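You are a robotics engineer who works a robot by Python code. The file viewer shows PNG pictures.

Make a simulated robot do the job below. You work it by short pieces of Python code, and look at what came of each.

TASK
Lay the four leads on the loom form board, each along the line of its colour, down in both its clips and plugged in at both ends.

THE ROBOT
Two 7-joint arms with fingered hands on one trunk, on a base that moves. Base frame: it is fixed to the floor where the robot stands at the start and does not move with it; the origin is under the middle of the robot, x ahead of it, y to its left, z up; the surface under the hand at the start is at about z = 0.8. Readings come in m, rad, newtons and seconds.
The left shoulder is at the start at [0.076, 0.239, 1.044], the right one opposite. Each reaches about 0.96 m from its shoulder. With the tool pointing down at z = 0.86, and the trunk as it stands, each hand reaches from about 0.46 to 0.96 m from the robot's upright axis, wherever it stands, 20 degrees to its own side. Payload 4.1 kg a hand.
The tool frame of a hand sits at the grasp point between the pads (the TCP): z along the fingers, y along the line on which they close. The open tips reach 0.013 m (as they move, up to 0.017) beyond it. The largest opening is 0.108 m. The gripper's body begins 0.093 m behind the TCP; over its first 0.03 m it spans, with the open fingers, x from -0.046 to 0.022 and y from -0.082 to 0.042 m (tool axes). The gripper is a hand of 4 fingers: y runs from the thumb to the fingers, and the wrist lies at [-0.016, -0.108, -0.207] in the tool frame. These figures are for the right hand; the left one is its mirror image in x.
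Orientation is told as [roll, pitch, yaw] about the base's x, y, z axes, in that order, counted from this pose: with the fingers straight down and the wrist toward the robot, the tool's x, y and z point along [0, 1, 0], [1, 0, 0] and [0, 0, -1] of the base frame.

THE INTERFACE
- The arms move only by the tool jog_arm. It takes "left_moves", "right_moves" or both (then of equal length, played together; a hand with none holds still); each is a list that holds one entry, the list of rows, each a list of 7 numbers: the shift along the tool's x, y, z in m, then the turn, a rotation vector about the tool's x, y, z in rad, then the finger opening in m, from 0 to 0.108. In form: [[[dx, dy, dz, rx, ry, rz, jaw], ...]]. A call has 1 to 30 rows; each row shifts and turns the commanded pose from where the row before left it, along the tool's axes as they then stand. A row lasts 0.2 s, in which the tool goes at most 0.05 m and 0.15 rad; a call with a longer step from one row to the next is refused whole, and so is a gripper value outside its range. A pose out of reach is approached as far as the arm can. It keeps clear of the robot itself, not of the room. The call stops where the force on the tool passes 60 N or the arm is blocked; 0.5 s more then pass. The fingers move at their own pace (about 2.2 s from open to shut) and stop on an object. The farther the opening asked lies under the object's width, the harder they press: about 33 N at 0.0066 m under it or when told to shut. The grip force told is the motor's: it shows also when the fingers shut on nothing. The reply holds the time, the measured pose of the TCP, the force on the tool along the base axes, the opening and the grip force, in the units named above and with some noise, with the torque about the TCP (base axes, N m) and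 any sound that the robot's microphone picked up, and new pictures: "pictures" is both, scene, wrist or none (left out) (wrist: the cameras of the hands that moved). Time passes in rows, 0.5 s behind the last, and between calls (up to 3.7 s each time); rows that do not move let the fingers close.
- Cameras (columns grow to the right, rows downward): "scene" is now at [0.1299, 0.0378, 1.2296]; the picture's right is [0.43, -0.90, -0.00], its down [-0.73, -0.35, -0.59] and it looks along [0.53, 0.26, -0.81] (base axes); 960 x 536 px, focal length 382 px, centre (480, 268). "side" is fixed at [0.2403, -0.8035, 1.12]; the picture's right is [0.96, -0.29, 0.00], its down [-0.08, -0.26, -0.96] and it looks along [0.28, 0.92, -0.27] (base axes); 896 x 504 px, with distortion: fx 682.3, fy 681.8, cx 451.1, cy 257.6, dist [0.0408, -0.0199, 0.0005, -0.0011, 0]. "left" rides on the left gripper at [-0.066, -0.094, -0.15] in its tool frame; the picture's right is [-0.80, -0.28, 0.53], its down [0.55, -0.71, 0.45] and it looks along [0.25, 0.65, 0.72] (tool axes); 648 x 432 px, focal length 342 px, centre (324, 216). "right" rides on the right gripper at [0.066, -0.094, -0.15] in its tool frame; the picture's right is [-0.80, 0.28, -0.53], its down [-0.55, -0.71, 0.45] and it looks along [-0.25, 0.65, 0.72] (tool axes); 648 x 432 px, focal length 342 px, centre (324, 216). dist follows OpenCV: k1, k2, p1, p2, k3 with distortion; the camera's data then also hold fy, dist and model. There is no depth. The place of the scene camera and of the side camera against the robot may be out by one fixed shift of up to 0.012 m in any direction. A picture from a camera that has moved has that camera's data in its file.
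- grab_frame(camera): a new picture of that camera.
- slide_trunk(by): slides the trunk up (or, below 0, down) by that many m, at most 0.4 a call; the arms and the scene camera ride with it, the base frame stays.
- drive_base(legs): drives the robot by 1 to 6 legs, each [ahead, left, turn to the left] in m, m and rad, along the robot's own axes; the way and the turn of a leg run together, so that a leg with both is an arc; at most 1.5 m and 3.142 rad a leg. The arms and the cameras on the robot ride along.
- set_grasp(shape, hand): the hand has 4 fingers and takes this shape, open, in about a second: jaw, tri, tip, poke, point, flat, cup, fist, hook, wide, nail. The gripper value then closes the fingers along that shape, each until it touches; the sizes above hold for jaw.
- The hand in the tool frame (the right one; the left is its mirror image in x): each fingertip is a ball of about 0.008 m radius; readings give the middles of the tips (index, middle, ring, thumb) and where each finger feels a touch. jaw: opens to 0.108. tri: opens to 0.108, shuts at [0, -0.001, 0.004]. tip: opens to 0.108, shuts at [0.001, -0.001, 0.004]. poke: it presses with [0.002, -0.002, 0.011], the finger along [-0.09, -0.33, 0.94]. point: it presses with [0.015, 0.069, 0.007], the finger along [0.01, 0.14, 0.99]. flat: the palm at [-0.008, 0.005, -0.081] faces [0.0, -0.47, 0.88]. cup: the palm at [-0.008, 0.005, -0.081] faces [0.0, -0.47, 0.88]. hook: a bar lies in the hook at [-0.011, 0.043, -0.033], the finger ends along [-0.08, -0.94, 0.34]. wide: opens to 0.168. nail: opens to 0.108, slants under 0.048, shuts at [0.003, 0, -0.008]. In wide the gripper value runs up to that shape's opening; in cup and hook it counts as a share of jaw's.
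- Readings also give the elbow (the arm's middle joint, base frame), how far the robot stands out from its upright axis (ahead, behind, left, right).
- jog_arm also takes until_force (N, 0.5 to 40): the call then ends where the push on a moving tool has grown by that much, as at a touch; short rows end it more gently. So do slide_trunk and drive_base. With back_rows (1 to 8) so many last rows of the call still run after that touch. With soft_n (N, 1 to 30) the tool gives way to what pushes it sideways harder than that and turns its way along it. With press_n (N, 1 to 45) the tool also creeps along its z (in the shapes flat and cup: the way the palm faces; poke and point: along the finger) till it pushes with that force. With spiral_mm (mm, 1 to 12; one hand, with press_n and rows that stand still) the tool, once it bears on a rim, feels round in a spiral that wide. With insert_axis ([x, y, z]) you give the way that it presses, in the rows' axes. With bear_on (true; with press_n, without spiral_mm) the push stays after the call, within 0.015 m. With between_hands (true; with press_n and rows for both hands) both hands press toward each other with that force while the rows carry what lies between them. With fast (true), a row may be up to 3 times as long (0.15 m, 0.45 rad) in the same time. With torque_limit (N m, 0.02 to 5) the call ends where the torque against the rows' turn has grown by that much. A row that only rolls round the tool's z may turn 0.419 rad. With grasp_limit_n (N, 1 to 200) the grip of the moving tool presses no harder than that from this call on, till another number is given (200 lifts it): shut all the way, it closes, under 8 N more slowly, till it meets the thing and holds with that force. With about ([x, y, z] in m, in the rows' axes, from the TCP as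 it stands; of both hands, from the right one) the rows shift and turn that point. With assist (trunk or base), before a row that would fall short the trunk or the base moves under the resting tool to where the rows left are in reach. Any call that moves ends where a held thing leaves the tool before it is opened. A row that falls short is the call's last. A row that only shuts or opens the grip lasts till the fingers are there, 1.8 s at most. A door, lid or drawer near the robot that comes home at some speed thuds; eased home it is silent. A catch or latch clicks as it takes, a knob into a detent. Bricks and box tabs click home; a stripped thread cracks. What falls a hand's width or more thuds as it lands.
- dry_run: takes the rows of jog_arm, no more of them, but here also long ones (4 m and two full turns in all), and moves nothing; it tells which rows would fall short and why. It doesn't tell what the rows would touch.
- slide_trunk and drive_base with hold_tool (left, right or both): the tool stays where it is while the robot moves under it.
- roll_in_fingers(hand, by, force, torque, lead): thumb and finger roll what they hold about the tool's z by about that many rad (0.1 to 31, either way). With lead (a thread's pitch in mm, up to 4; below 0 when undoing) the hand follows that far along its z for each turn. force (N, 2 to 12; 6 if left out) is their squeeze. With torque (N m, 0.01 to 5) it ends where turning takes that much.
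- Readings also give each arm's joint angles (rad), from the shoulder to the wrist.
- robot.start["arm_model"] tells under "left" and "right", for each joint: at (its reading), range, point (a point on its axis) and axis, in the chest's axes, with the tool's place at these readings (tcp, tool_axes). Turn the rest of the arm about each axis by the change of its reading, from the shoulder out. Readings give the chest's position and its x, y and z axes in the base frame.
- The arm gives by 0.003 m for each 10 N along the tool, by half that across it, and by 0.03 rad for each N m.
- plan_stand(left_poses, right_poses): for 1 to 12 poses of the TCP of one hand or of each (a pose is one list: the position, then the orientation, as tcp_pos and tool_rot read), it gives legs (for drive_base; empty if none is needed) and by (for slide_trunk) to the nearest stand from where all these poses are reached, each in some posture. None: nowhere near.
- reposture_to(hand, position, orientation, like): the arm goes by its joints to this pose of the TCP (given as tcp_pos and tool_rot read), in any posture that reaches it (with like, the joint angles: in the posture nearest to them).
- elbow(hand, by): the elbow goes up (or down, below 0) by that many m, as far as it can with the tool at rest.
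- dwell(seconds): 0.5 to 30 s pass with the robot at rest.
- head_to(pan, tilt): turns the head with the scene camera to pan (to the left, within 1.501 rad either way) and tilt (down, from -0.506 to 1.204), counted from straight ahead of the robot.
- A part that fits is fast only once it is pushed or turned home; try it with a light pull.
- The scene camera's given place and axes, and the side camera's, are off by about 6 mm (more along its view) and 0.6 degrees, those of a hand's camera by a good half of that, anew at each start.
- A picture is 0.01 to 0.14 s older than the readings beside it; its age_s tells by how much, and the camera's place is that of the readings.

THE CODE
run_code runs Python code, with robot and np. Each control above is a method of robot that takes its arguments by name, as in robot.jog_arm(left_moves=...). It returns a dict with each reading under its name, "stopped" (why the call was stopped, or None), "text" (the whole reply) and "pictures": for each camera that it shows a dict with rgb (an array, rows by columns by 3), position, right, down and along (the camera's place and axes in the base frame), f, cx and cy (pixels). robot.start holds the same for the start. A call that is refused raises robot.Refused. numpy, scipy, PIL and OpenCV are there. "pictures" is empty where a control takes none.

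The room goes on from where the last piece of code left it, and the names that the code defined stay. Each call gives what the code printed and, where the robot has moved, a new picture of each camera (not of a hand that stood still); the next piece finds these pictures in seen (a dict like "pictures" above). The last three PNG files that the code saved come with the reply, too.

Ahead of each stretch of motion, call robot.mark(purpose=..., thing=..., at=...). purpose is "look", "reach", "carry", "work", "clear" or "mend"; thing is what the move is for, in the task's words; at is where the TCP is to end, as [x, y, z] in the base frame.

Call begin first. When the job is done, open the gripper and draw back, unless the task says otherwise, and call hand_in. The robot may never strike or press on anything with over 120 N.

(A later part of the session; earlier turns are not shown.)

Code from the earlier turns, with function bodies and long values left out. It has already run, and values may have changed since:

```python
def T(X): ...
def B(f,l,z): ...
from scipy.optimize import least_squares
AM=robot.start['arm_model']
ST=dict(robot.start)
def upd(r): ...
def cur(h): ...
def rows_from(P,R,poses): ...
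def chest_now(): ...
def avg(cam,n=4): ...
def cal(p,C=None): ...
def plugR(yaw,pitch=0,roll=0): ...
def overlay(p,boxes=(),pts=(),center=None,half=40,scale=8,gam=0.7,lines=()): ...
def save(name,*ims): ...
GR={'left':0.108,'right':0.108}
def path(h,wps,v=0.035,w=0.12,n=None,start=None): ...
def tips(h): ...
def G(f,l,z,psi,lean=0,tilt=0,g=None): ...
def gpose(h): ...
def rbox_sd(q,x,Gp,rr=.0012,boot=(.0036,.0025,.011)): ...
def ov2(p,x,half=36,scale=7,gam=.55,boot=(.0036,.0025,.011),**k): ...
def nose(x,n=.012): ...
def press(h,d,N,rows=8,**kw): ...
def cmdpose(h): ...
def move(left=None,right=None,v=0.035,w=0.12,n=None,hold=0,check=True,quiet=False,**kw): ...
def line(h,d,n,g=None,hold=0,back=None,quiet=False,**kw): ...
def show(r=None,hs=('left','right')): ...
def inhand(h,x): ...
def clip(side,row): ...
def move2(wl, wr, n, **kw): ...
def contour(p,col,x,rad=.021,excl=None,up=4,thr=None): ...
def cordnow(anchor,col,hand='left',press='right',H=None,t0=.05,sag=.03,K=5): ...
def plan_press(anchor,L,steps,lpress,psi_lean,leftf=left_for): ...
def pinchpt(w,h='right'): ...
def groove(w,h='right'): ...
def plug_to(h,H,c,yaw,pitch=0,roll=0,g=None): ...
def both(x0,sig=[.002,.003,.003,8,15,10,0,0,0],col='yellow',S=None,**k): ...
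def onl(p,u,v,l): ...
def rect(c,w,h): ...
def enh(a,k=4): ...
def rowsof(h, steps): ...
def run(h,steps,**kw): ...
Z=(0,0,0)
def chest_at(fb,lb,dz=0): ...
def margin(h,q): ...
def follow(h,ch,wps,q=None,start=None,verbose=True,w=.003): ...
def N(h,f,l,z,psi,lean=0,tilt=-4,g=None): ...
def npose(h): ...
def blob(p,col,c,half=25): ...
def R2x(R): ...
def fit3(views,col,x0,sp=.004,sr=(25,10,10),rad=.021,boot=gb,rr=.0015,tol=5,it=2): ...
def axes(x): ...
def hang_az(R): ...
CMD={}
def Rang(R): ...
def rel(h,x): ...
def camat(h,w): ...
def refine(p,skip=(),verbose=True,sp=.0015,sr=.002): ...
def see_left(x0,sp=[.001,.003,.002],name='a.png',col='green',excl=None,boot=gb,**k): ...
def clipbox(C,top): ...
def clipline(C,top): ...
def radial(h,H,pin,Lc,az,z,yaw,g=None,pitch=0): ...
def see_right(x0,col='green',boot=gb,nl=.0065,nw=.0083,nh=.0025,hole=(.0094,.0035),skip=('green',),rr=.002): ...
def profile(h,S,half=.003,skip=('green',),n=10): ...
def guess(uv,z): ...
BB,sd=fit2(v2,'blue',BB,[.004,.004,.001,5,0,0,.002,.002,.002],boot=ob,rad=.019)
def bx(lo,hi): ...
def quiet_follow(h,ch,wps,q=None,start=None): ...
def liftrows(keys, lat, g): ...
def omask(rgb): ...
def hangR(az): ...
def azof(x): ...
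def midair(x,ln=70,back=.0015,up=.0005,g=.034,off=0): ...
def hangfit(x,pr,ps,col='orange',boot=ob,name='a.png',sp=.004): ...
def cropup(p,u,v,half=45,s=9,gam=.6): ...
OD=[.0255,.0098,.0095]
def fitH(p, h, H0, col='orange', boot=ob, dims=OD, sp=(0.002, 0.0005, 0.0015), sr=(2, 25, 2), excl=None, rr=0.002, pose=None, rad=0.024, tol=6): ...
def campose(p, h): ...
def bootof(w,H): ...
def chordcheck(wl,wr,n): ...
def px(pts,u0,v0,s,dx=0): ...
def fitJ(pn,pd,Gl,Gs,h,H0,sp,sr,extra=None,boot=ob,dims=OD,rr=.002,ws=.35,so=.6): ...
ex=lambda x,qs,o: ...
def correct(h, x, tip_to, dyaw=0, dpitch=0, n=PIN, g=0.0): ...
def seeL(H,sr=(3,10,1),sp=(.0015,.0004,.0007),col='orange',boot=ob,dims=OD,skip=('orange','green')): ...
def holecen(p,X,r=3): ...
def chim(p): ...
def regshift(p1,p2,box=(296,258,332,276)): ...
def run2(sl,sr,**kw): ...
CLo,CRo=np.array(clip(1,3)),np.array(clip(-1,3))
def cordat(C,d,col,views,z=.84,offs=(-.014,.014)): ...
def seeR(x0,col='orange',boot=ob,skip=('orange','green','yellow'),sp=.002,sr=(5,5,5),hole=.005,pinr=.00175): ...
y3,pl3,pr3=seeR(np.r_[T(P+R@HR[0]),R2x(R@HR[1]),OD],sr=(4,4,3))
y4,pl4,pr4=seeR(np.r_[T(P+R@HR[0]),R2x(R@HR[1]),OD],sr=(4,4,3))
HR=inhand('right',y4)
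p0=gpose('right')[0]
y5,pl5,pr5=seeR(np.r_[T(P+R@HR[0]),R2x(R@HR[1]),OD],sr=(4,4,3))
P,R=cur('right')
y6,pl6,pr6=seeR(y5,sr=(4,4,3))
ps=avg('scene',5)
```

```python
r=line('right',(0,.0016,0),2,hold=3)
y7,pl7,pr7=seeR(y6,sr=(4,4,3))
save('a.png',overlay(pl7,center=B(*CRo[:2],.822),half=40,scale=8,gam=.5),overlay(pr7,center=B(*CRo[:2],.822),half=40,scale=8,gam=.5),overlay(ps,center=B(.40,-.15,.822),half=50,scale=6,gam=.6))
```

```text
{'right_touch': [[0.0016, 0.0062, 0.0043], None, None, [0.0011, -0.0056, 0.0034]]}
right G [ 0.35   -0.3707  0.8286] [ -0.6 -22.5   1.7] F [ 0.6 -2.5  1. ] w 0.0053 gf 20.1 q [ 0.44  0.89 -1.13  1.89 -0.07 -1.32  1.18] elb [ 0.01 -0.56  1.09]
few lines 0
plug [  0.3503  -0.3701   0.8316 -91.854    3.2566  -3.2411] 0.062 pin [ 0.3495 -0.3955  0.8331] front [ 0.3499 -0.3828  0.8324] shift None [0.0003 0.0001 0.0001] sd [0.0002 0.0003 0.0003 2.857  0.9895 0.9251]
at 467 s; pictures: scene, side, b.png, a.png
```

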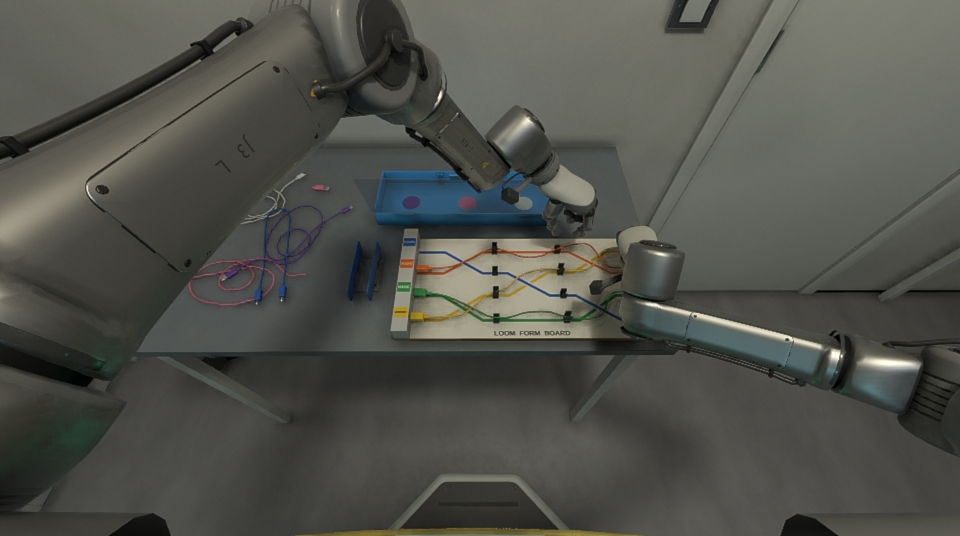

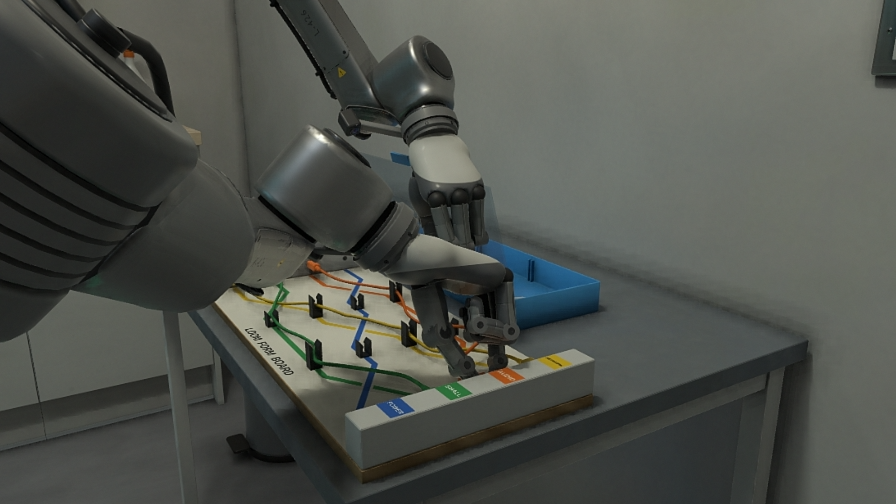

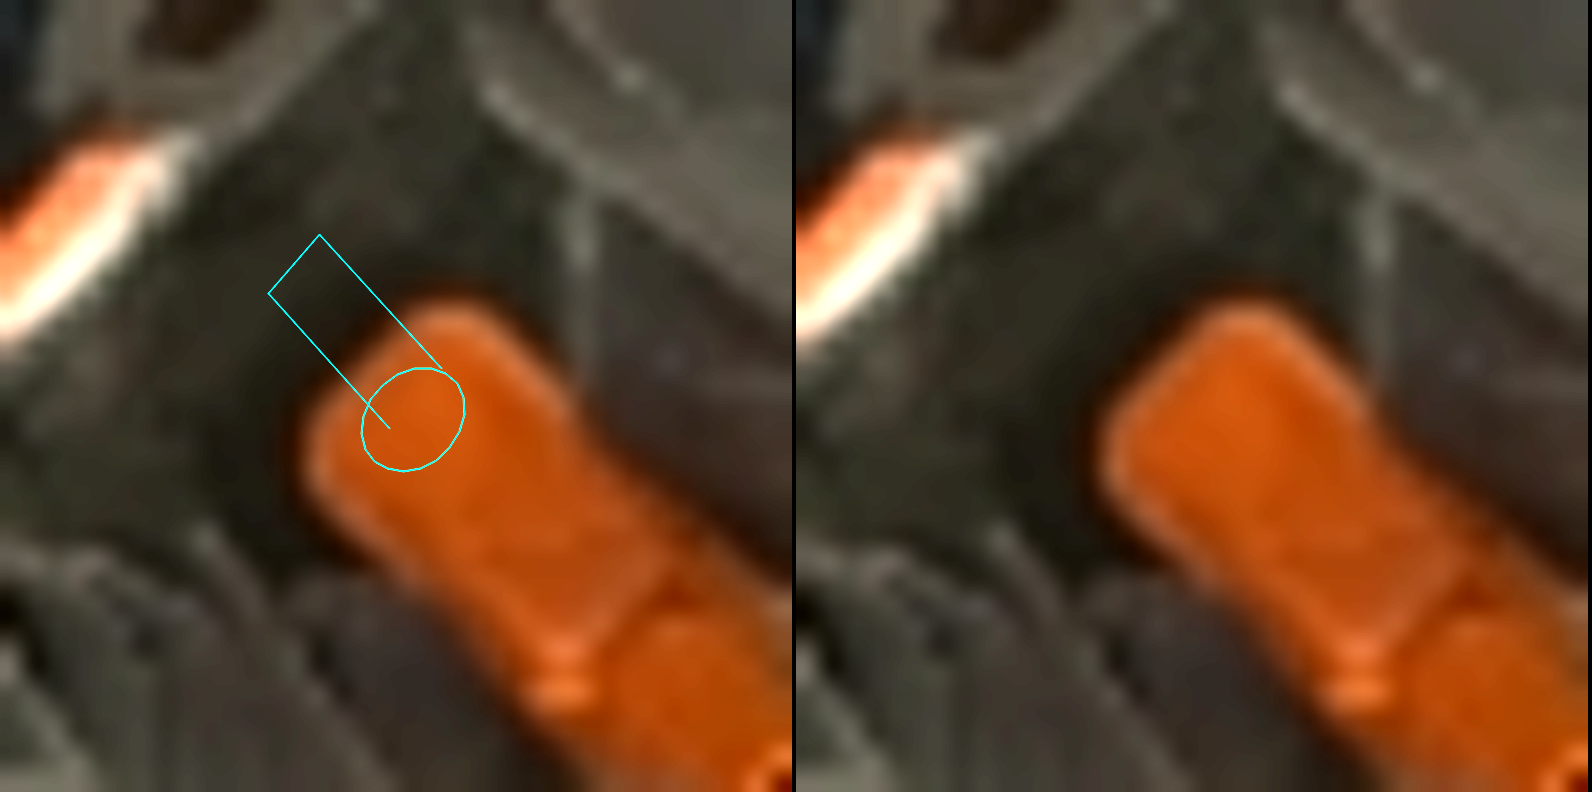

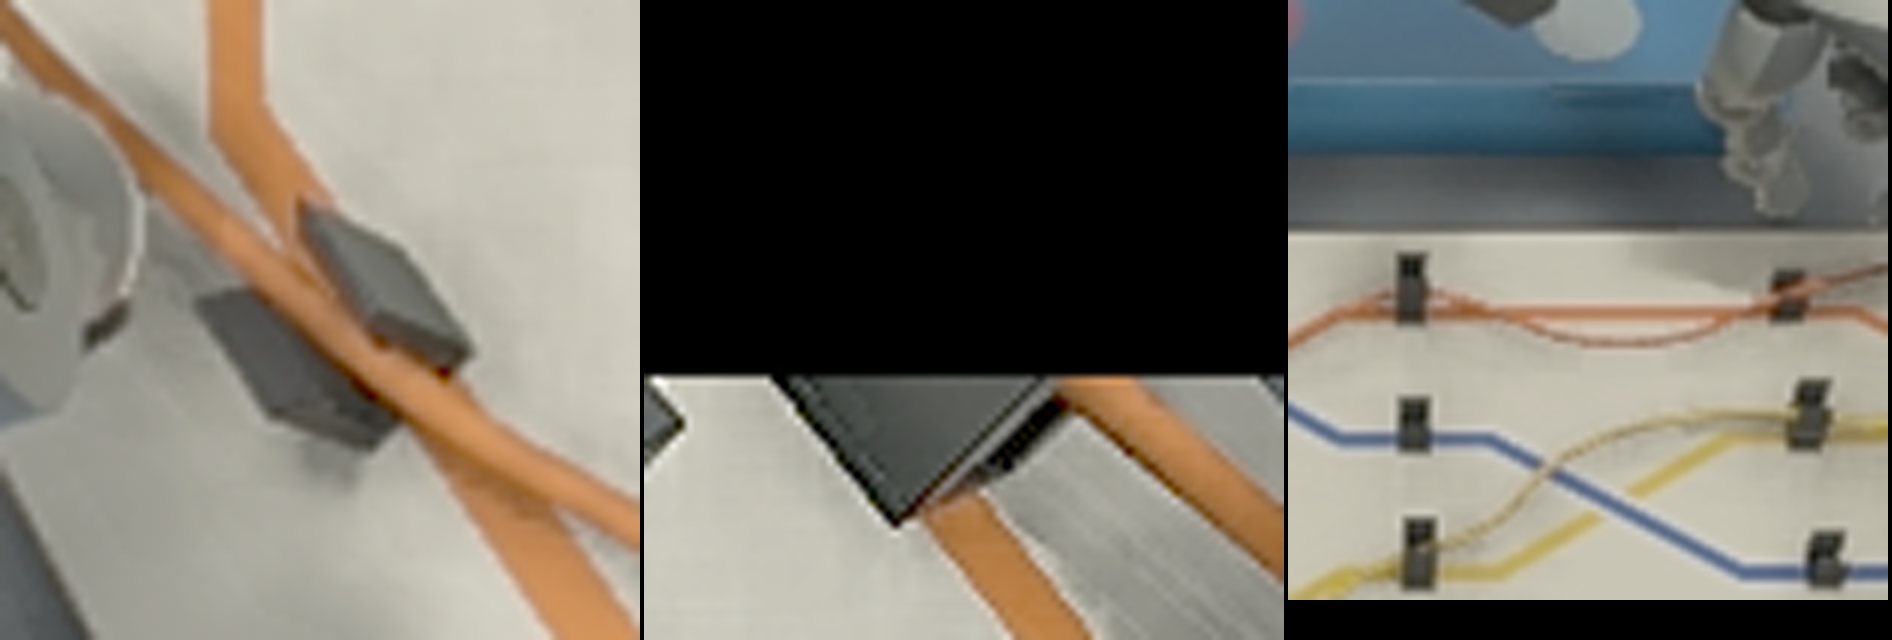

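```python
robot.mark(purpose='clear',thing='orange lead',at=list(map(float,B(.34,-.36,.90))))
r=run('right',[((0,-.001,0),.022),(Z,.022),(Z,.022),((0,.001,.006),.022),((0,.003,.016),.024),((-.002,.004,.026),.028),((-.004,.003,.026),.032)],grasp_limit_n=200)
pd=avg('side',8);pr=avg('right',6);pl=avg('left',6)
save('a.png',overlay(pd,center=B(*CRo[:2],.822),half=24,scale=18,gam=.5),overlay(pr,center=B(*CRo[:2],.822),half=40,scale=11,gam=.5))
save('b.png',overlay(pl,center=B(*CRo[:2],.822),half=28,scale=11,gam=.45),overlay(pl,center=B(*clip(-1,2)[:2],.83),half=28,scale=11,gam=.45),overlay(pl,center=B(*clip(-1,1)[:2],.822),half=28,scale=11,gam=.45))
```

```text
right G [ 0.3457 -0.3597  0.9024] [ -0.6 -22.5   1.9] F [ 0.4 -0.6 -0.1] w 0.0316 gf 0.1 q [ 0.5   0.95 -1.07  2.08  0.03 -1.48  1.13] elb [ 0.02 -0.57  1.12]
at 470 s; pictures: scene, right, side, a.png, b.png
```

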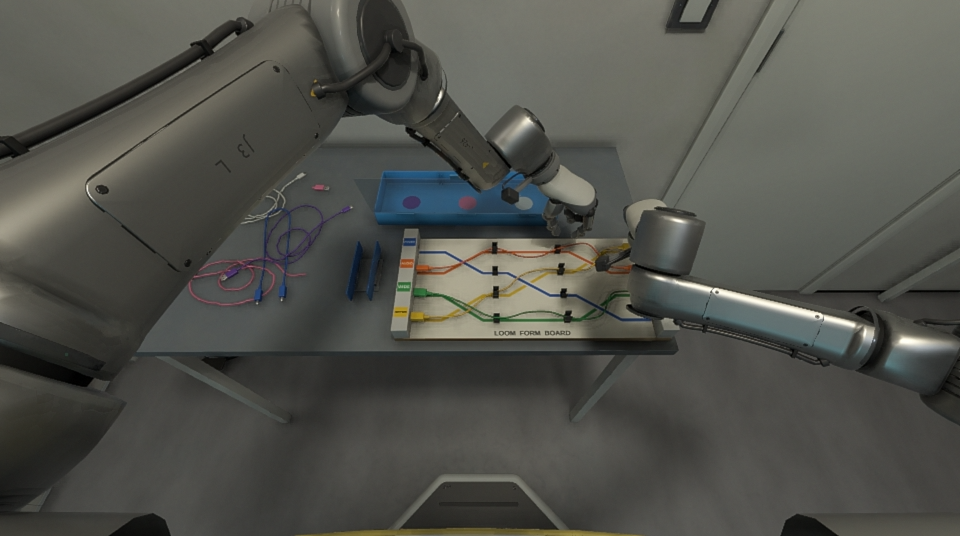

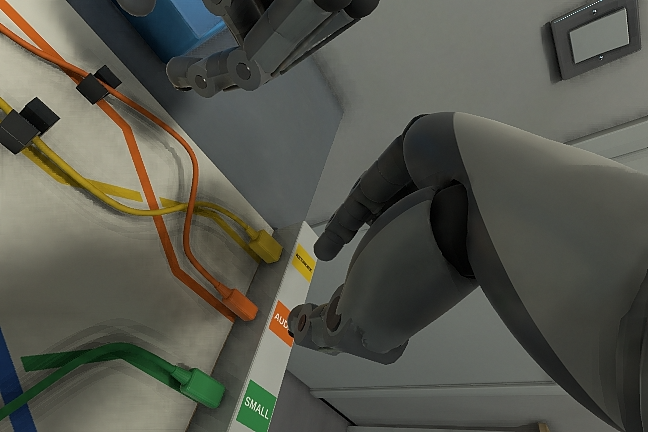

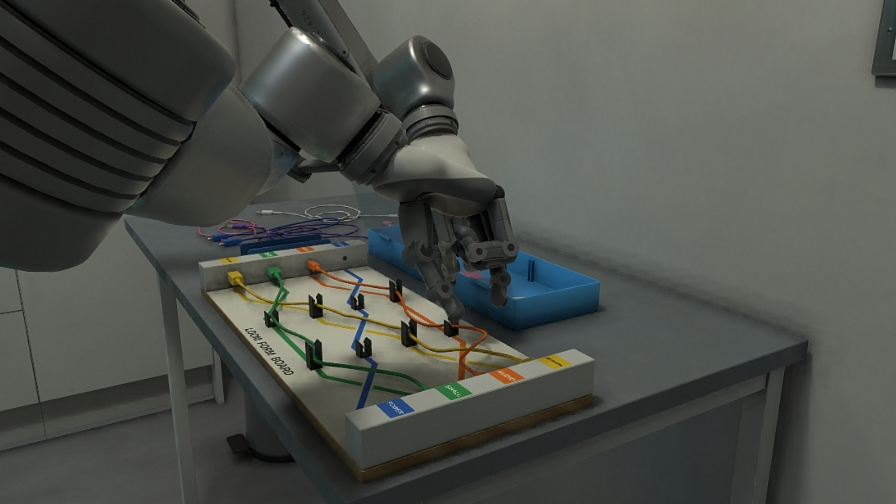

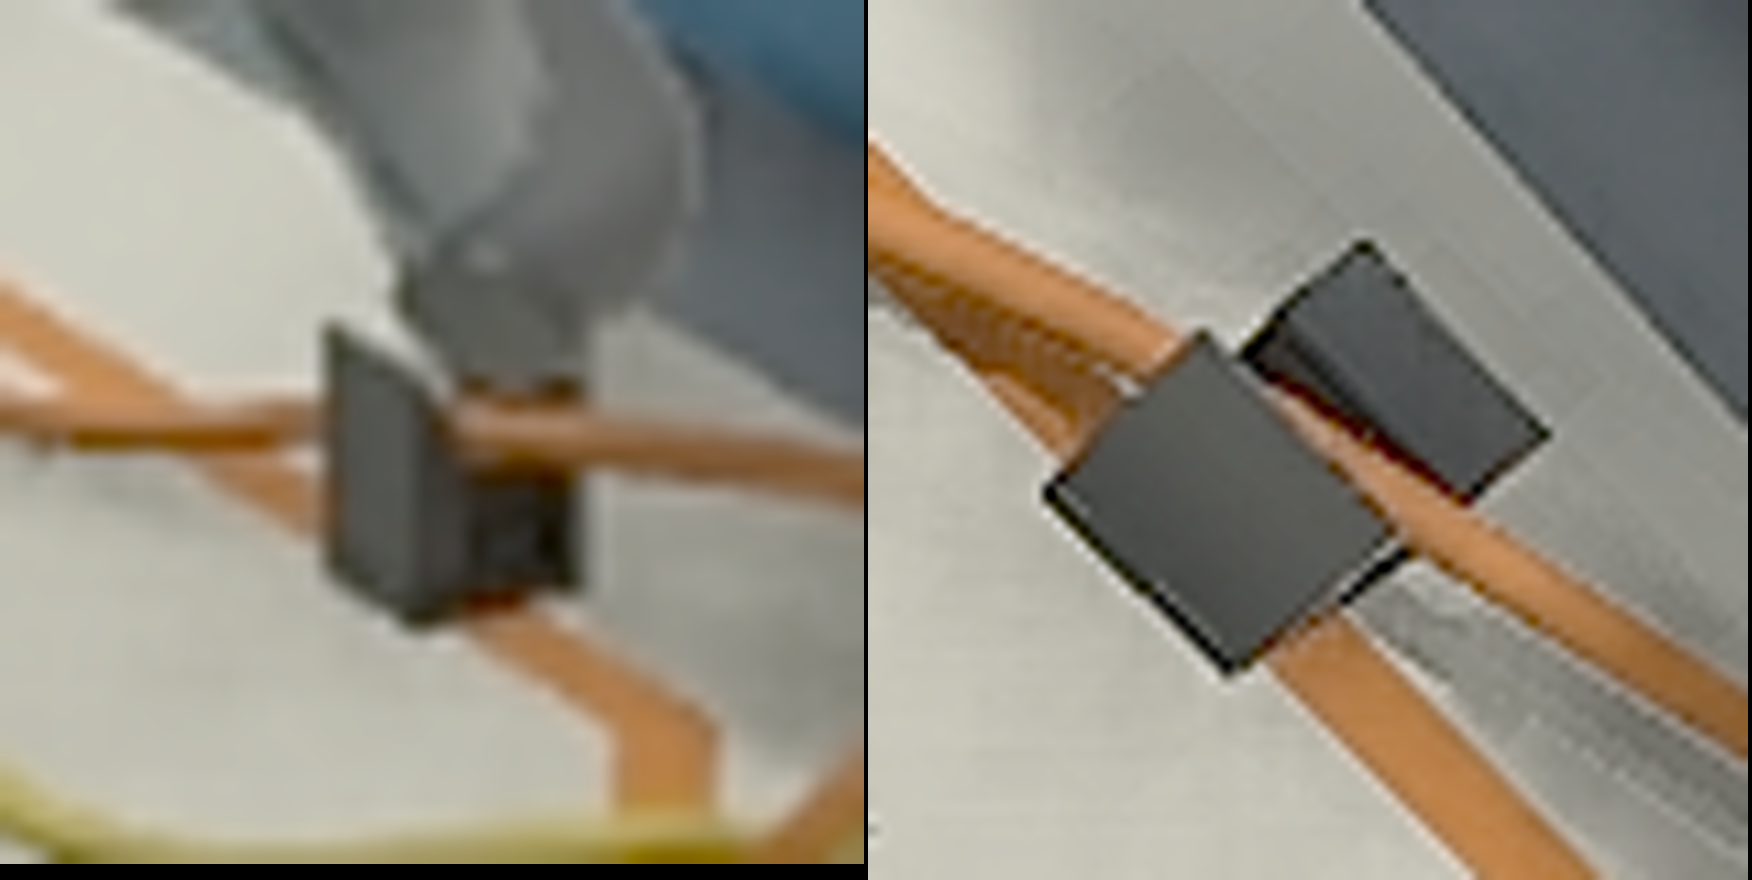

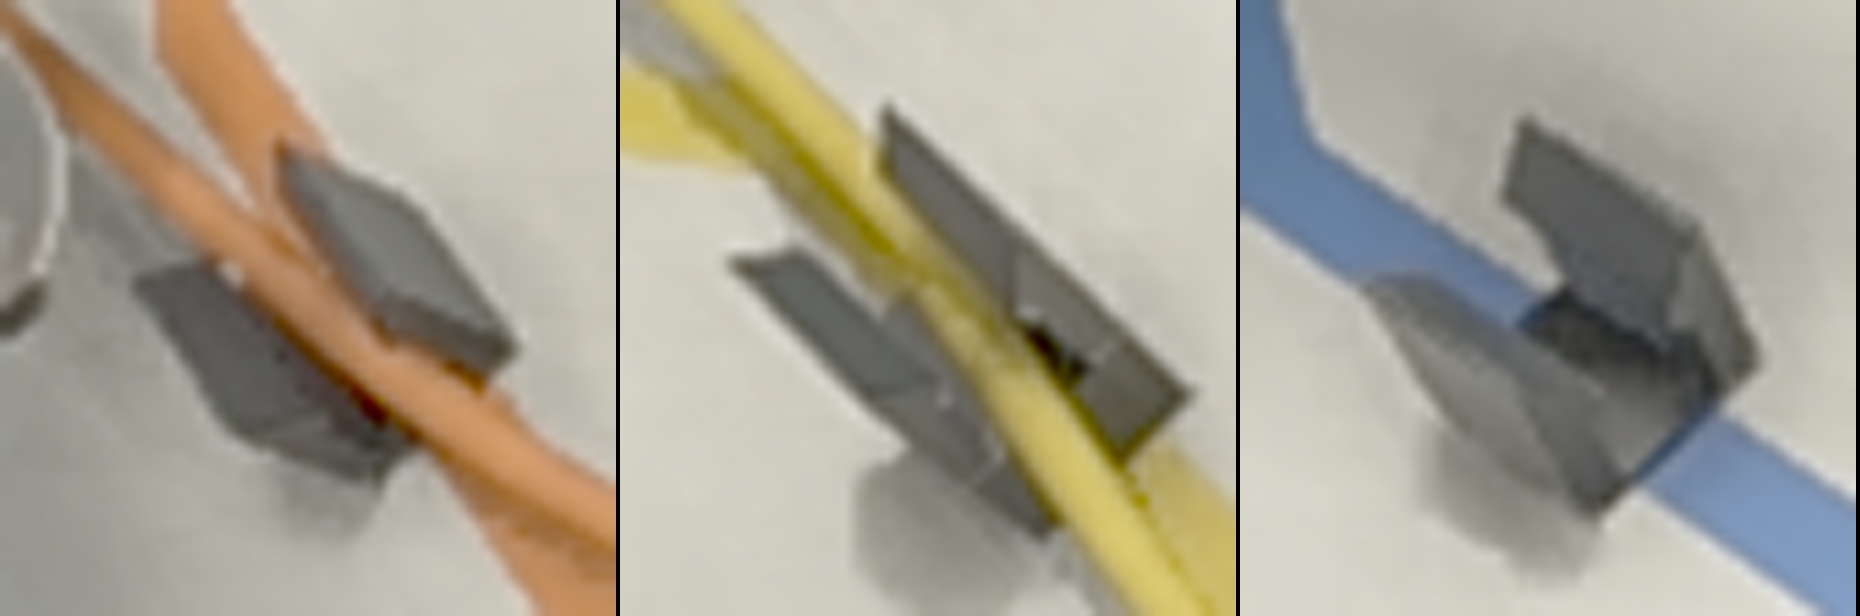

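```python
ch=chest_now();print(AM['left']['range'])
for ln in(8,20):
  for tl in(-2,):
    print('lean',ln)
    wl=[G(.36,-.17,.95,-85,6,-2),G(.33,-.02,.98,-35,8,-2),G(.32,.14,.98,20,12,-2),N('left',.315,.29,.94,70,ln*.8,tl),N('left',.3071,.3507,.85,99,ln,tl),N('left',.3071,.3507,.81,99,ln,tl)]
    q=follow('left',ch,wl)
    d=robot.dry_run(left_moves=[rows_from(*cur('left'),wl)]);print(d['text'][:500])
```

```text
[[-1.15192, 2.96706], [-0.40143, 2.56563], [-2.56563, 2.56563], [0.03491, 2.51327], [-2.86234, 2.86234], [-2.00713, 2.00713], [-3.00197, 3.00197]]
lean 8
[ 0.36  -0.17   0.954] err 0.0000 marg 0.16 q [ 1.68  0.44 -2.13  1.67  0.71 -0.07  0.88] elb [0.25 0.2  1.37] {'lid': 0.025}
[ 0.33  -0.02   0.984] err 0.0000 marg 0.34 q [ 1.43  0.81 -1.87  2.18  0.39 -1.01  1.52] elb [0.21 0.35 1.32] {}
[0.32  0.139 0.984] err 0.0000 marg 0.22 q [ 1.36  0.92 -1.8   2.29  0.66 -1.64  2.1 ] elb [0.18 0.39 1.31] {}
[0.313 0.291 0.932] err 0.0000 marg 0.24 q [ 1.17  1.08 -1.69  2.11  0.91 -1.73  2.6 ] elb [0.13 0.45 1.29] {}
[0.305 0.351 0.842] err 0.0000 marg 0.19 q [ 1.03  1.   -1.63  1.77  1.11 -1.68  2.81] elb [0.13 0.44 1.23] {}
[0.305 0.351 0.802] err 0.0000 marg 0.20 q [ 0.98  0.94 -1.66  1.68  1.07 -1.62  2.8 ] elb [0.13 0.43 1.21] {}
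Traceback (most recent call last):
  File "code210", line 7, in <module>
    d=robot.dry_run(left_moves=[rows_from(*cur('left'),wl)]);print(d['text'][:500])
                                ~~~~~~~~~^^^^^^^^^^^^^^^^^
  File "code10", line 11, in rows_from
    rows.append([float(x) for x in np.r_[R.T@(p-P),Rot.from_matrix(R.T@r).as_rotvec(),g]]);P,R=p,r
                 ~~~~~^^^
TypeError: float() argument must be a string or a real number, not 'NoneType'
at 470 s; pictures: none, as the robot has not moved
```

```python
qs={}
for ln in(12,20):
    tl=-2;print('lean',ln)
    wl=[G(.36,-.17,.95,-85,6,-2,.02),G(.33,-.02,.98,-35,8,-2,.02),G(.32,.14,.98,20,12,-2,.02),N('left',.315,.29,.94,70,ln*.8,tl,.02),N('left',.3071,.3507,.85,99,ln,tl,.02),N('left',.3071,.3507,.81,99,ln,tl,.02)]
    q=follow('left',ch,wl,verbose=False);print(np.round(q,2),margin('left',q));qs[ln]=(q,wl)
    d=robot.dry_run(left_moves=[rows_from(*cur('left'),wl)]);print(d['text'][:300])
q0,wl=qs[12];res=[]
for m1 in[(60,10,0),(50,10,15),(30,10,15)]:
  for m2 in[(0,15,15),(-20,30,30),(-45,40,35),(10,5,25)]:
    for end in[(-41,42,7),(-45,45,20),(-25,35,15)]:
        wps=[N('left',.315,.36,.95,85,12,0,0.),N('left',.325,.375,1.12,*m1,0.),N('left',.33,.385,1.30,*((np.array(m1)+m2)/2),0.),N('left',.335,.38,1.41,*m2,0.),N('left',.385,.04,1.42,*end,0.)]
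        em,mg,q,el=quiet_follow('left',ch,wps,q=q0,start=wl[-1]);res.append((round(mg,2),round(em,3),m1,m2,end,np.round(q,2)))
for x in sorted(res,key=lambda x:(x[1],-x[0]))[:14]: print(x)
```

```text
lean 12
[ 1.    0.92 -1.66  1.63  1.14 -1.64  2.73] 0.2739464837259251
every row is in reach
left fingertips at the last pose, as now bent (base frame): [[0.192, 0.435, 0.8], [0.204, 0.414, 0.855], [0.191, 0.404, 0.867], [0.206, 0.401, 0.8]]
lean 20
[ 1.03  0.87 -1.67  1.52  1.25 -1.67  2.58] 0.33615034904450325
every row is in reach
left fingertips at the last pose, as now bent (base frame): [[0.191, 0.434, 0.8], [0.21, 0.417, 0.854], [0.199, 0.407, 0.869], [0.205, 0.4, 0.8]]
(0.15, np.float64(0.0), (60, 10, 0), (0, 15, 15), (-41, 42, 7), array([ 1.95,  1.08, -1.36,  2.23,  1.01, -1.39,  0.74]))
(0.14, np.float64(0.0), (60, 10, 0), (0, 15, 15), (-25, 35, 15), array([ 1.96,  1.02, -1.38,  2.23,  0.95, -1.57,  1.07]))
(0.1, np.float64(0.0), (60, 10, 0), (10, 5, 25), (-41, 42, 7), array([ 1.97,  1.09, -1.4 ,  2.23,  1.01, -1.37,  0.76]))
(0.09, np.float64(0.0), (60, 10, 0), (0, 15, 15), (-45, 45, 20), array([ 1.84,  1.15, -1.38,  2.34,  0.67, -1.32,  0.9 ]))
(0.09, np.float64(0.0), (60, 10, 0), (10, 5, 25), (-25, 35, 15), array([ 1.98,  1.03, -1.41,  2.23,  0.96, -1.55,  1.08]))
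(0.08, np.float64(0.0), (50, 10, 15), (0, 15, 15), (-41, 42, 7), array([ 2.  ,  1.09, -1.44,  2.24,  1.01, -1.35,  0.77]))
(0.08, np.float64(0.0), (50, 10, 15), (0, 15, 15), (-45, 45, 20), array([ 1.9 ,  1.16, -1.45,  2.35,  0.66, -1.28,  0.93]))
(0.08, np.float64(0.0), (50, 10, 15), (0, 15, 15), (-25, 35, 15), array([ 2.01,  1.04, -1.45,  2.23,  0.96, -1.53,  1.1 ]))
(0.06, np.float64(0.0), (60, 10, 0), (-20, 30, 30), (-41, 42, 7), array([ 2.  ,  1.09, -1.43,  2.24,  1.01, -1.35,  0.77]))
(0.05, np.float64(0.0), (60, 10, 0), (-20, 30, 30), (-25, 35, 15), array([ 1.99,  1.03, -1.43,  2.23,  0.96, -1.54,  1.09]))
(0.05, np.float64(0.0), (60, 10, 0), (10, 5, 25), (-45, 45, 20), array([ 1.87,  1.15, -1.42,  2.34,  0.67, -1.3 ,  0.92]))
(0.05, np.float64(0.0), (50, 10, 15), (10, 5, 25), (-41, 42, 7), array([ 2.03,  1.1 , -1.47,  2.24,  1.02, -1.33,  0.78]))
(0.05, np.float64(0.0), (50, 10, 15), (10, 5, 25), (-45, 45, 20), array([ 1.93,  1.17, -1.49,  2.35,  0.66, -1.26,  0.95]))
(0.05, np.float64(0.0), (50, 10, 15), (10, 5, 25), (-25, 35, 15), array([ 2.03,  1.04, -1.47,  2.23,  0.97, -1.51,  1.11]))
at 470 s; pictures: scene, side
```

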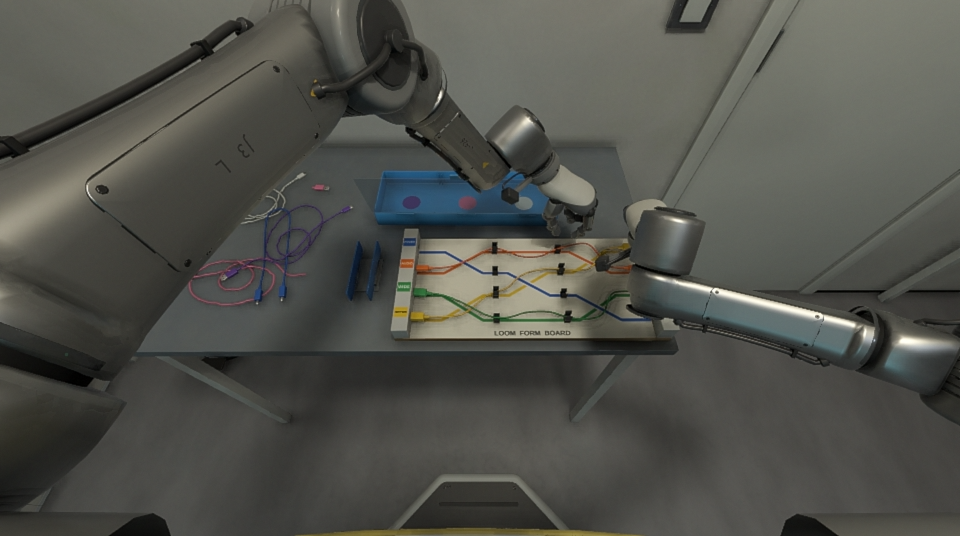

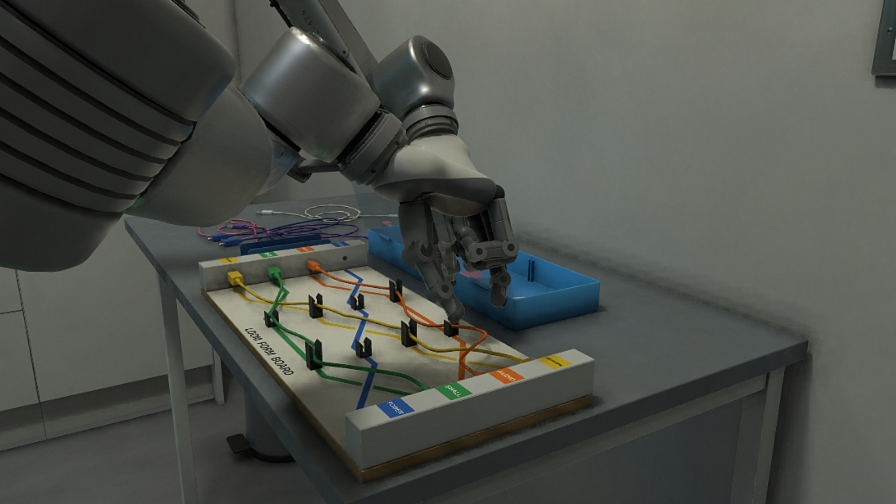

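```python
wl=[G(.365,-.17,.945,-87,6,-2,.03),G(.33,-.02,.975,-35,8,-2,.06),G(.32,.14,.975,20,12,-2,.09),N('left',.313,.29,.935,72,14,-2,.10),N('left',.3071,.3507,.872,99,15,-2,.10)]
wr=[G(.335,-.355,.915,-2,-20,1,.032),G(.31,-.33,.94,-8,-8,0,.034),G(.29,-.26,.96,-20,18,0,.034),G(.275,-.18,.955,-34,45,0,.036),G(.27,-.15,.95,-40,55,0,.036)]
follow('left',ch,wl);follow('right',ch,wr)
robot.mark(purpose='reach',thing='blue lead',at=list(map(float,B(.3071,.3507,.80))))
r=move2(wl,wr,[5,8,8,6,3+0]) if False else None
rowsl=path('left',wl,.045,.135,None,cmdpose('left'));print(len(rowsl))
r=move(left=wl,right=wr,v=.045,w=.135)
r=upd(robot.set_grasp(shape='nail',hand='left'));GR['left']=.108;CMD['left']=None;show(r,('left',))
pl=avg('left',6);x0=BB.copy();x0[2]=.806;bb=(.0033,.0024,.0108)
x_,sd,c=fit3([pl],'blue',x0,sp=[.003,.003,.0003],sr=(1,1,5),tol=8,it=3,boot=bb,rr=.002);print(x_,sd,c)
save('a.png',ov2(pl,x_,half=50,scale=8,gam=.6,boot=bb),overlay(pl,center=B(.38,.38,.805),half=150,scale=3,gam=.6))
```

```text
[ 0.365 -0.17   0.949] err 0.0000 marg 0.15 q [ 1.69  0.42 -2.16  1.63  0.74 -0.01  0.84] elb [0.25 0.19 1.37] {'lid': 0.024}
[ 0.33  -0.02   0.979] err 0.0000 marg 0.34 q [ 1.41  0.8  -1.85  2.17  0.38 -1.02  1.5 ] elb [0.21 0.35 1.31] {}
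[0.32  0.139 0.979] err 0.0000 marg 0.23 q [ 1.33  0.92 -1.79  2.28  0.64 -1.65  2.08] elb [0.18 0.39 1.3 ] {}
[0.31  0.291 0.928] err 0.0000 marg 0.21 q [ 1.18  1.02 -1.66  2.03  1.04 -1.8   2.52] elb [0.15 0.44 1.28] {}
[0.304 0.35  0.865] err 0.0000 marg 0.22 q [ 1.06  0.99 -1.6   1.74  1.23 -1.75  2.69] elb [0.14 0.44 1.24] {}
[ 0.335 -0.354  0.919] err 0.0000 marg 0.38 q [ 0.5   0.95 -1.05  2.13  0.08 -1.51  1.14] elb [ 0.02 -0.58  1.11] {}
[ 0.31  -0.329  0.944] err 0.0000 marg 0.25 q [ 0.44  0.96 -0.93  2.26  0.17 -1.55  1.28] elb [ 0.   -0.58  1.11] {}
[ 0.289 -0.261  0.964] err 0.0000 marg 0.14 q [ 0.27  0.84 -0.79  2.37  0.08 -1.48  1.59] elb [-0.04 -0.56  1.05] {}
[ 0.273 -0.182  0.958] err 0.0000 marg 0.15 q [ 0.03  0.55 -0.81  2.3  -0.39 -1.24  1.93] elb [-0.13 -0.47  0.97] {}
[ 0.268 -0.152  0.952] err 0.0000 marg 0.26 q [-0.07  0.41 -0.83  2.19 -0.65 -1.1   2.11] elb [-0.17 -0.43  0.95] {}
29
left G [0.3009 0.3499 0.8601] [99.2 15.  -1.9] F [ 0.7  0.7 -0.2] w 0.0988 gf 0.1 q [ 1.07  1.   -1.6   1.75  1.24 -1.76  2.7 ] elb [0.13 0.44 1.24]
right G [ 0.2694 -0.1528  0.9497] [-40.1  54.8   0.1] F [ 0.7 -0.8 -0.5] w 0.0361 gf 0.1 q [-0.08  0.42 -0.81  2.2  -0.64 -1.09  2.1 ] elb [-0.17 -0.42  0.95]
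left G [0.3009 0.3499 0.86  ] [99.2 15.  -2. ] F [-0.  -0.8  0.9] w 0.1025 gf 0.1 q [ 1.07  1.   -1.6   1.75  1.24 -1.76  2.7 ] elb [0.13 0.44 1.24]
[   0.3047    0.3496    0.8062 -168.3729    0.2633    0.3807    0.024     0.0113    0.0107] [0.0003 0.0002 0.0003 0.9803 0.9719 0.7701] 0.08756532303780906
at 478 s; pictures: scene, right, left, side, a.png
```

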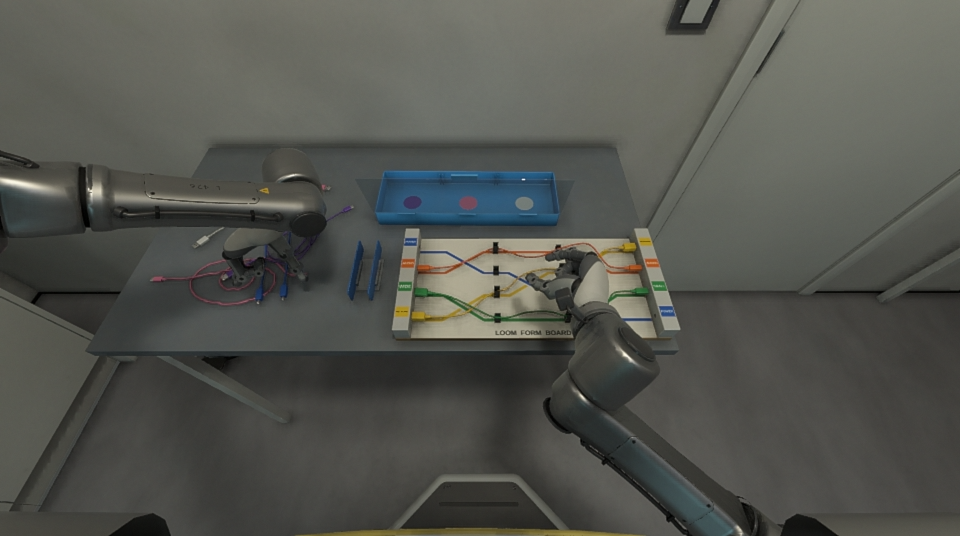

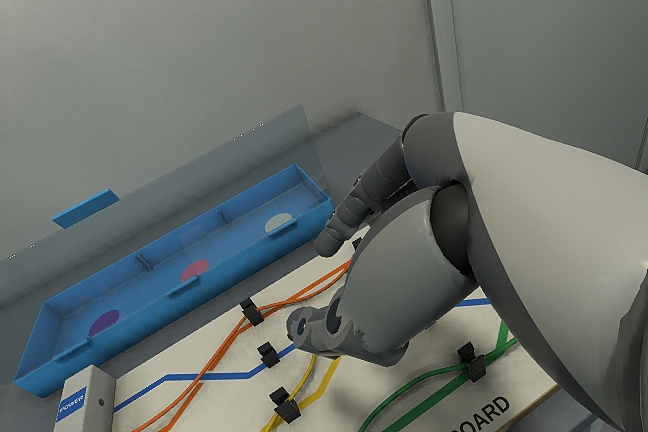

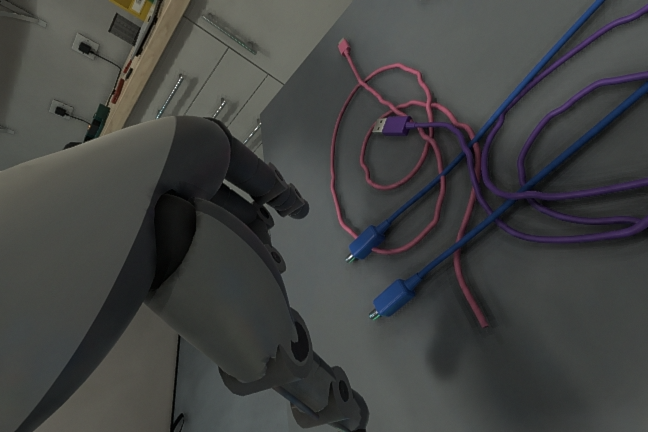

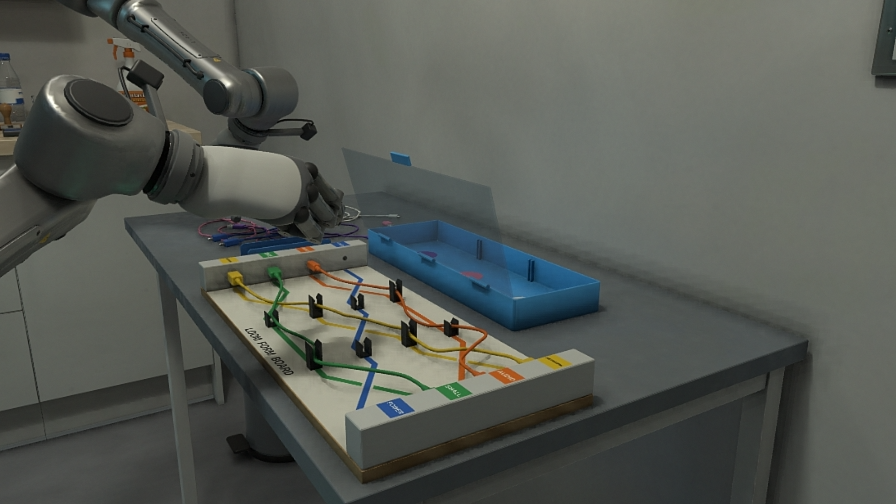

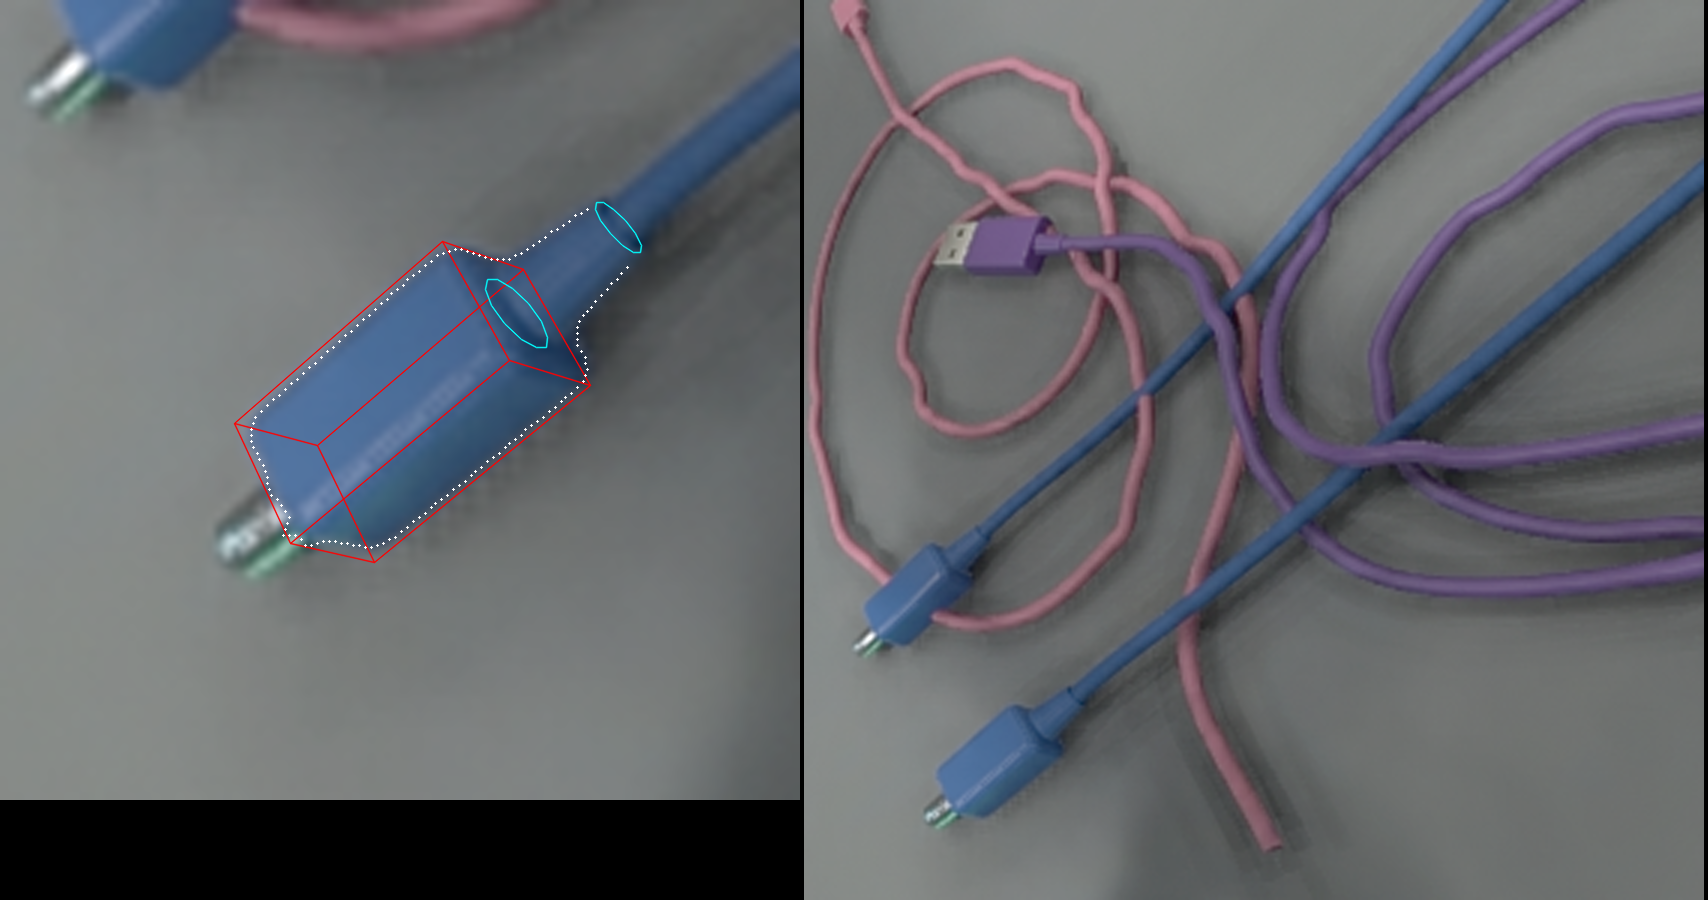

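```python
q=cal(pl);Gp=contour(pl,'blue',x_,.026,None);Gp=Gp[np.abs(rbox_sd(q,x_,Gp,.002,bb))<4]
def mkb(y): return np.r_[y[0],y[1],.8+y[4]/2,y[2],0,0,y[3],y[4],y[4]],(y[5],y[6],y[7])
for rr in(.0012,.002):
    def f(y):
        x,b=mkb(y);r=rbox_sd(q,x,Gp,rr,b)/.4;return np.r_[np.sign(r)*np.sqrt(np.log1p(r*r)),(y[7]-.0108)/.001]
    s=least_squares(f,[x_[0],x_[1],x_[3],.024,.0115,.0035,.0026,.0108],x_scale=[.001,.001,1,.001,.001,.001,.001,.001]);print(rr,s.x,s.cost)
    if rr==.0012: xb,bb=mkb(s.x)
pl['cont']=Gp;BD=list(xb[6:9])
save('a.png',ov2(pl,xb,half=45,scale=10,gam=.6,boot=bb,pts=[B(*nose(xb,n)) for n in(0,.005,.010)]));print(xb,bb)
```

```text
0.0012 [   0.3049    0.35   -168.5652    0.0247    0.0111    0.0038    0.002     0.0123] 24.43390231098176
0.002 [   0.3051    0.3499 -168.5541    0.0252    0.0116    0.0037    0.0019    0.0121] 23.35765637705449
[   0.3049    0.35      0.8055 -168.5652    0.        0.        0.0247    0.0111    0.0111] (np.float64(0.003774044361859383), np.float64(0.0019538068485899338), np.float64(0.012334586354855745))
at 478 s; pictures: a.png
```

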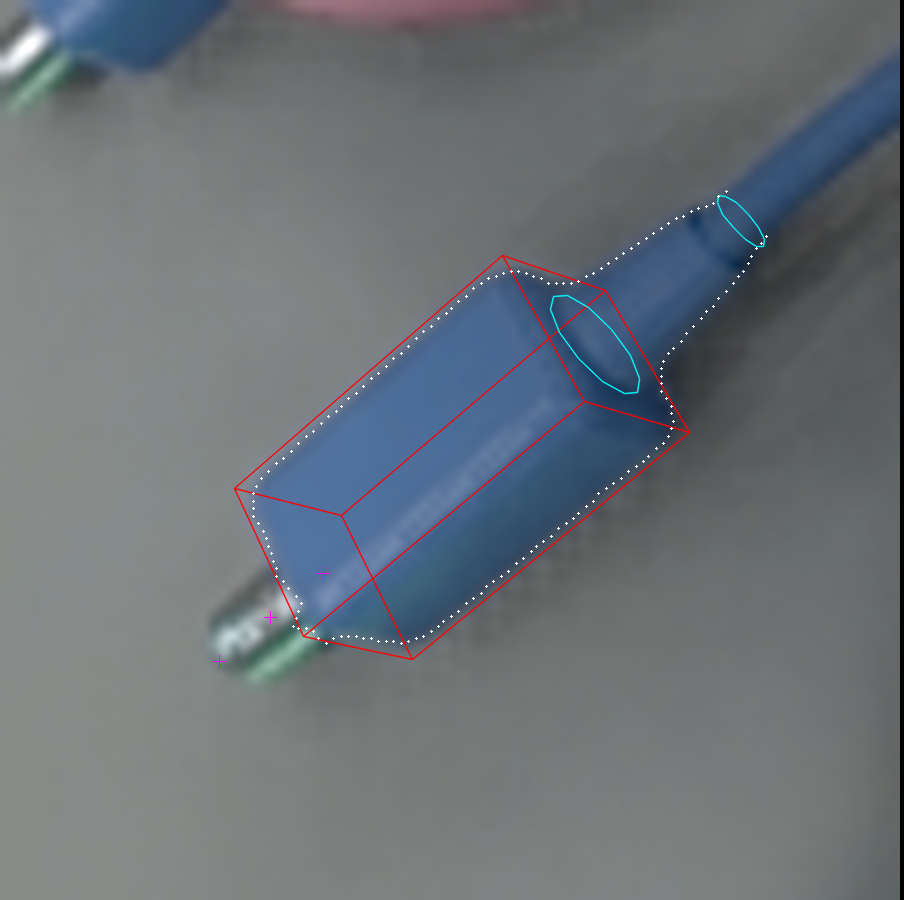

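```python
bb=(.0037,.0026,.0102);BD=[.025,.0116,.0116];PIN=.009;xb=np.r_[.3051,.3499,.8058,191.4,0,0,BD]
c=xb[:3]-T(plugR(xb[3])[:,0])*.0015
wps=[N('left',c[0],c[1],.852,101,14,-2,.04),N('left',c[0],c[1],.832,101.4,13,-2,.021),N('left',c[0],c[1],.817,101.4,13,-2,.021)]
r=move(left=wps,n=11,quiet=True)
r=line('left',(0,0,-.012),7,until_force=2.5)
print(npose('left'),ST['left_fingertips'],r.get('left_touch'));print(T(tips('left'))[[0,3]])
pl=avg('left',4);x_,sd,c_=fit3([pl],'blue',xb,sp=[.003,.003,.0003],sr=(1,1,3),tol=5,it=3,boot=bb,rr=.002);print(x_[:6]);rel('left',x_)
save('a.png',ov2(pl,x_,half=50,scale=8,gam=.55,boot=bb))
```

```text
STOPPED stopped in row 7 (left hand): the force on the tool changed by as much as was asked; the comman
{'left_touch': [None, None, None, [-0.0057, -0.0143, -0.0004]]}
left G [0.3022 0.3499 0.7976] [101.4  12.9  -2.2] F [-1.1 -0.3  0.5] w 0.0217 gf 0.1 q [ 1.    0.91 -1.63  1.62  1.17 -1.66  2.74] elb [0.14 0.42 1.2 ]
[0.3063 0.3504 0.8088] [[-0.0021, 0.0183, -0.0079], [0.0091, -0.005, -0.0516], [0.0266, -0.008, -0.0591], [-0.0001, -0.0186, -0.0087]] [None, None, None, [-0.0057, -0.0143, -0.0004]]
[[0.3035 0.3684 0.8093]
 [0.3085 0.3318 0.8094]]
[   0.3061    0.351     0.8057 -168.4397   -0.6505   -0.0732]
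plug centre from the tips (nose, side, up) mm [-0.2 -0.9 -3.6] tip line in plug axes [-0.07 -1.   -0.01]
at 483 s; pictures: scene, left, side, a.png
```

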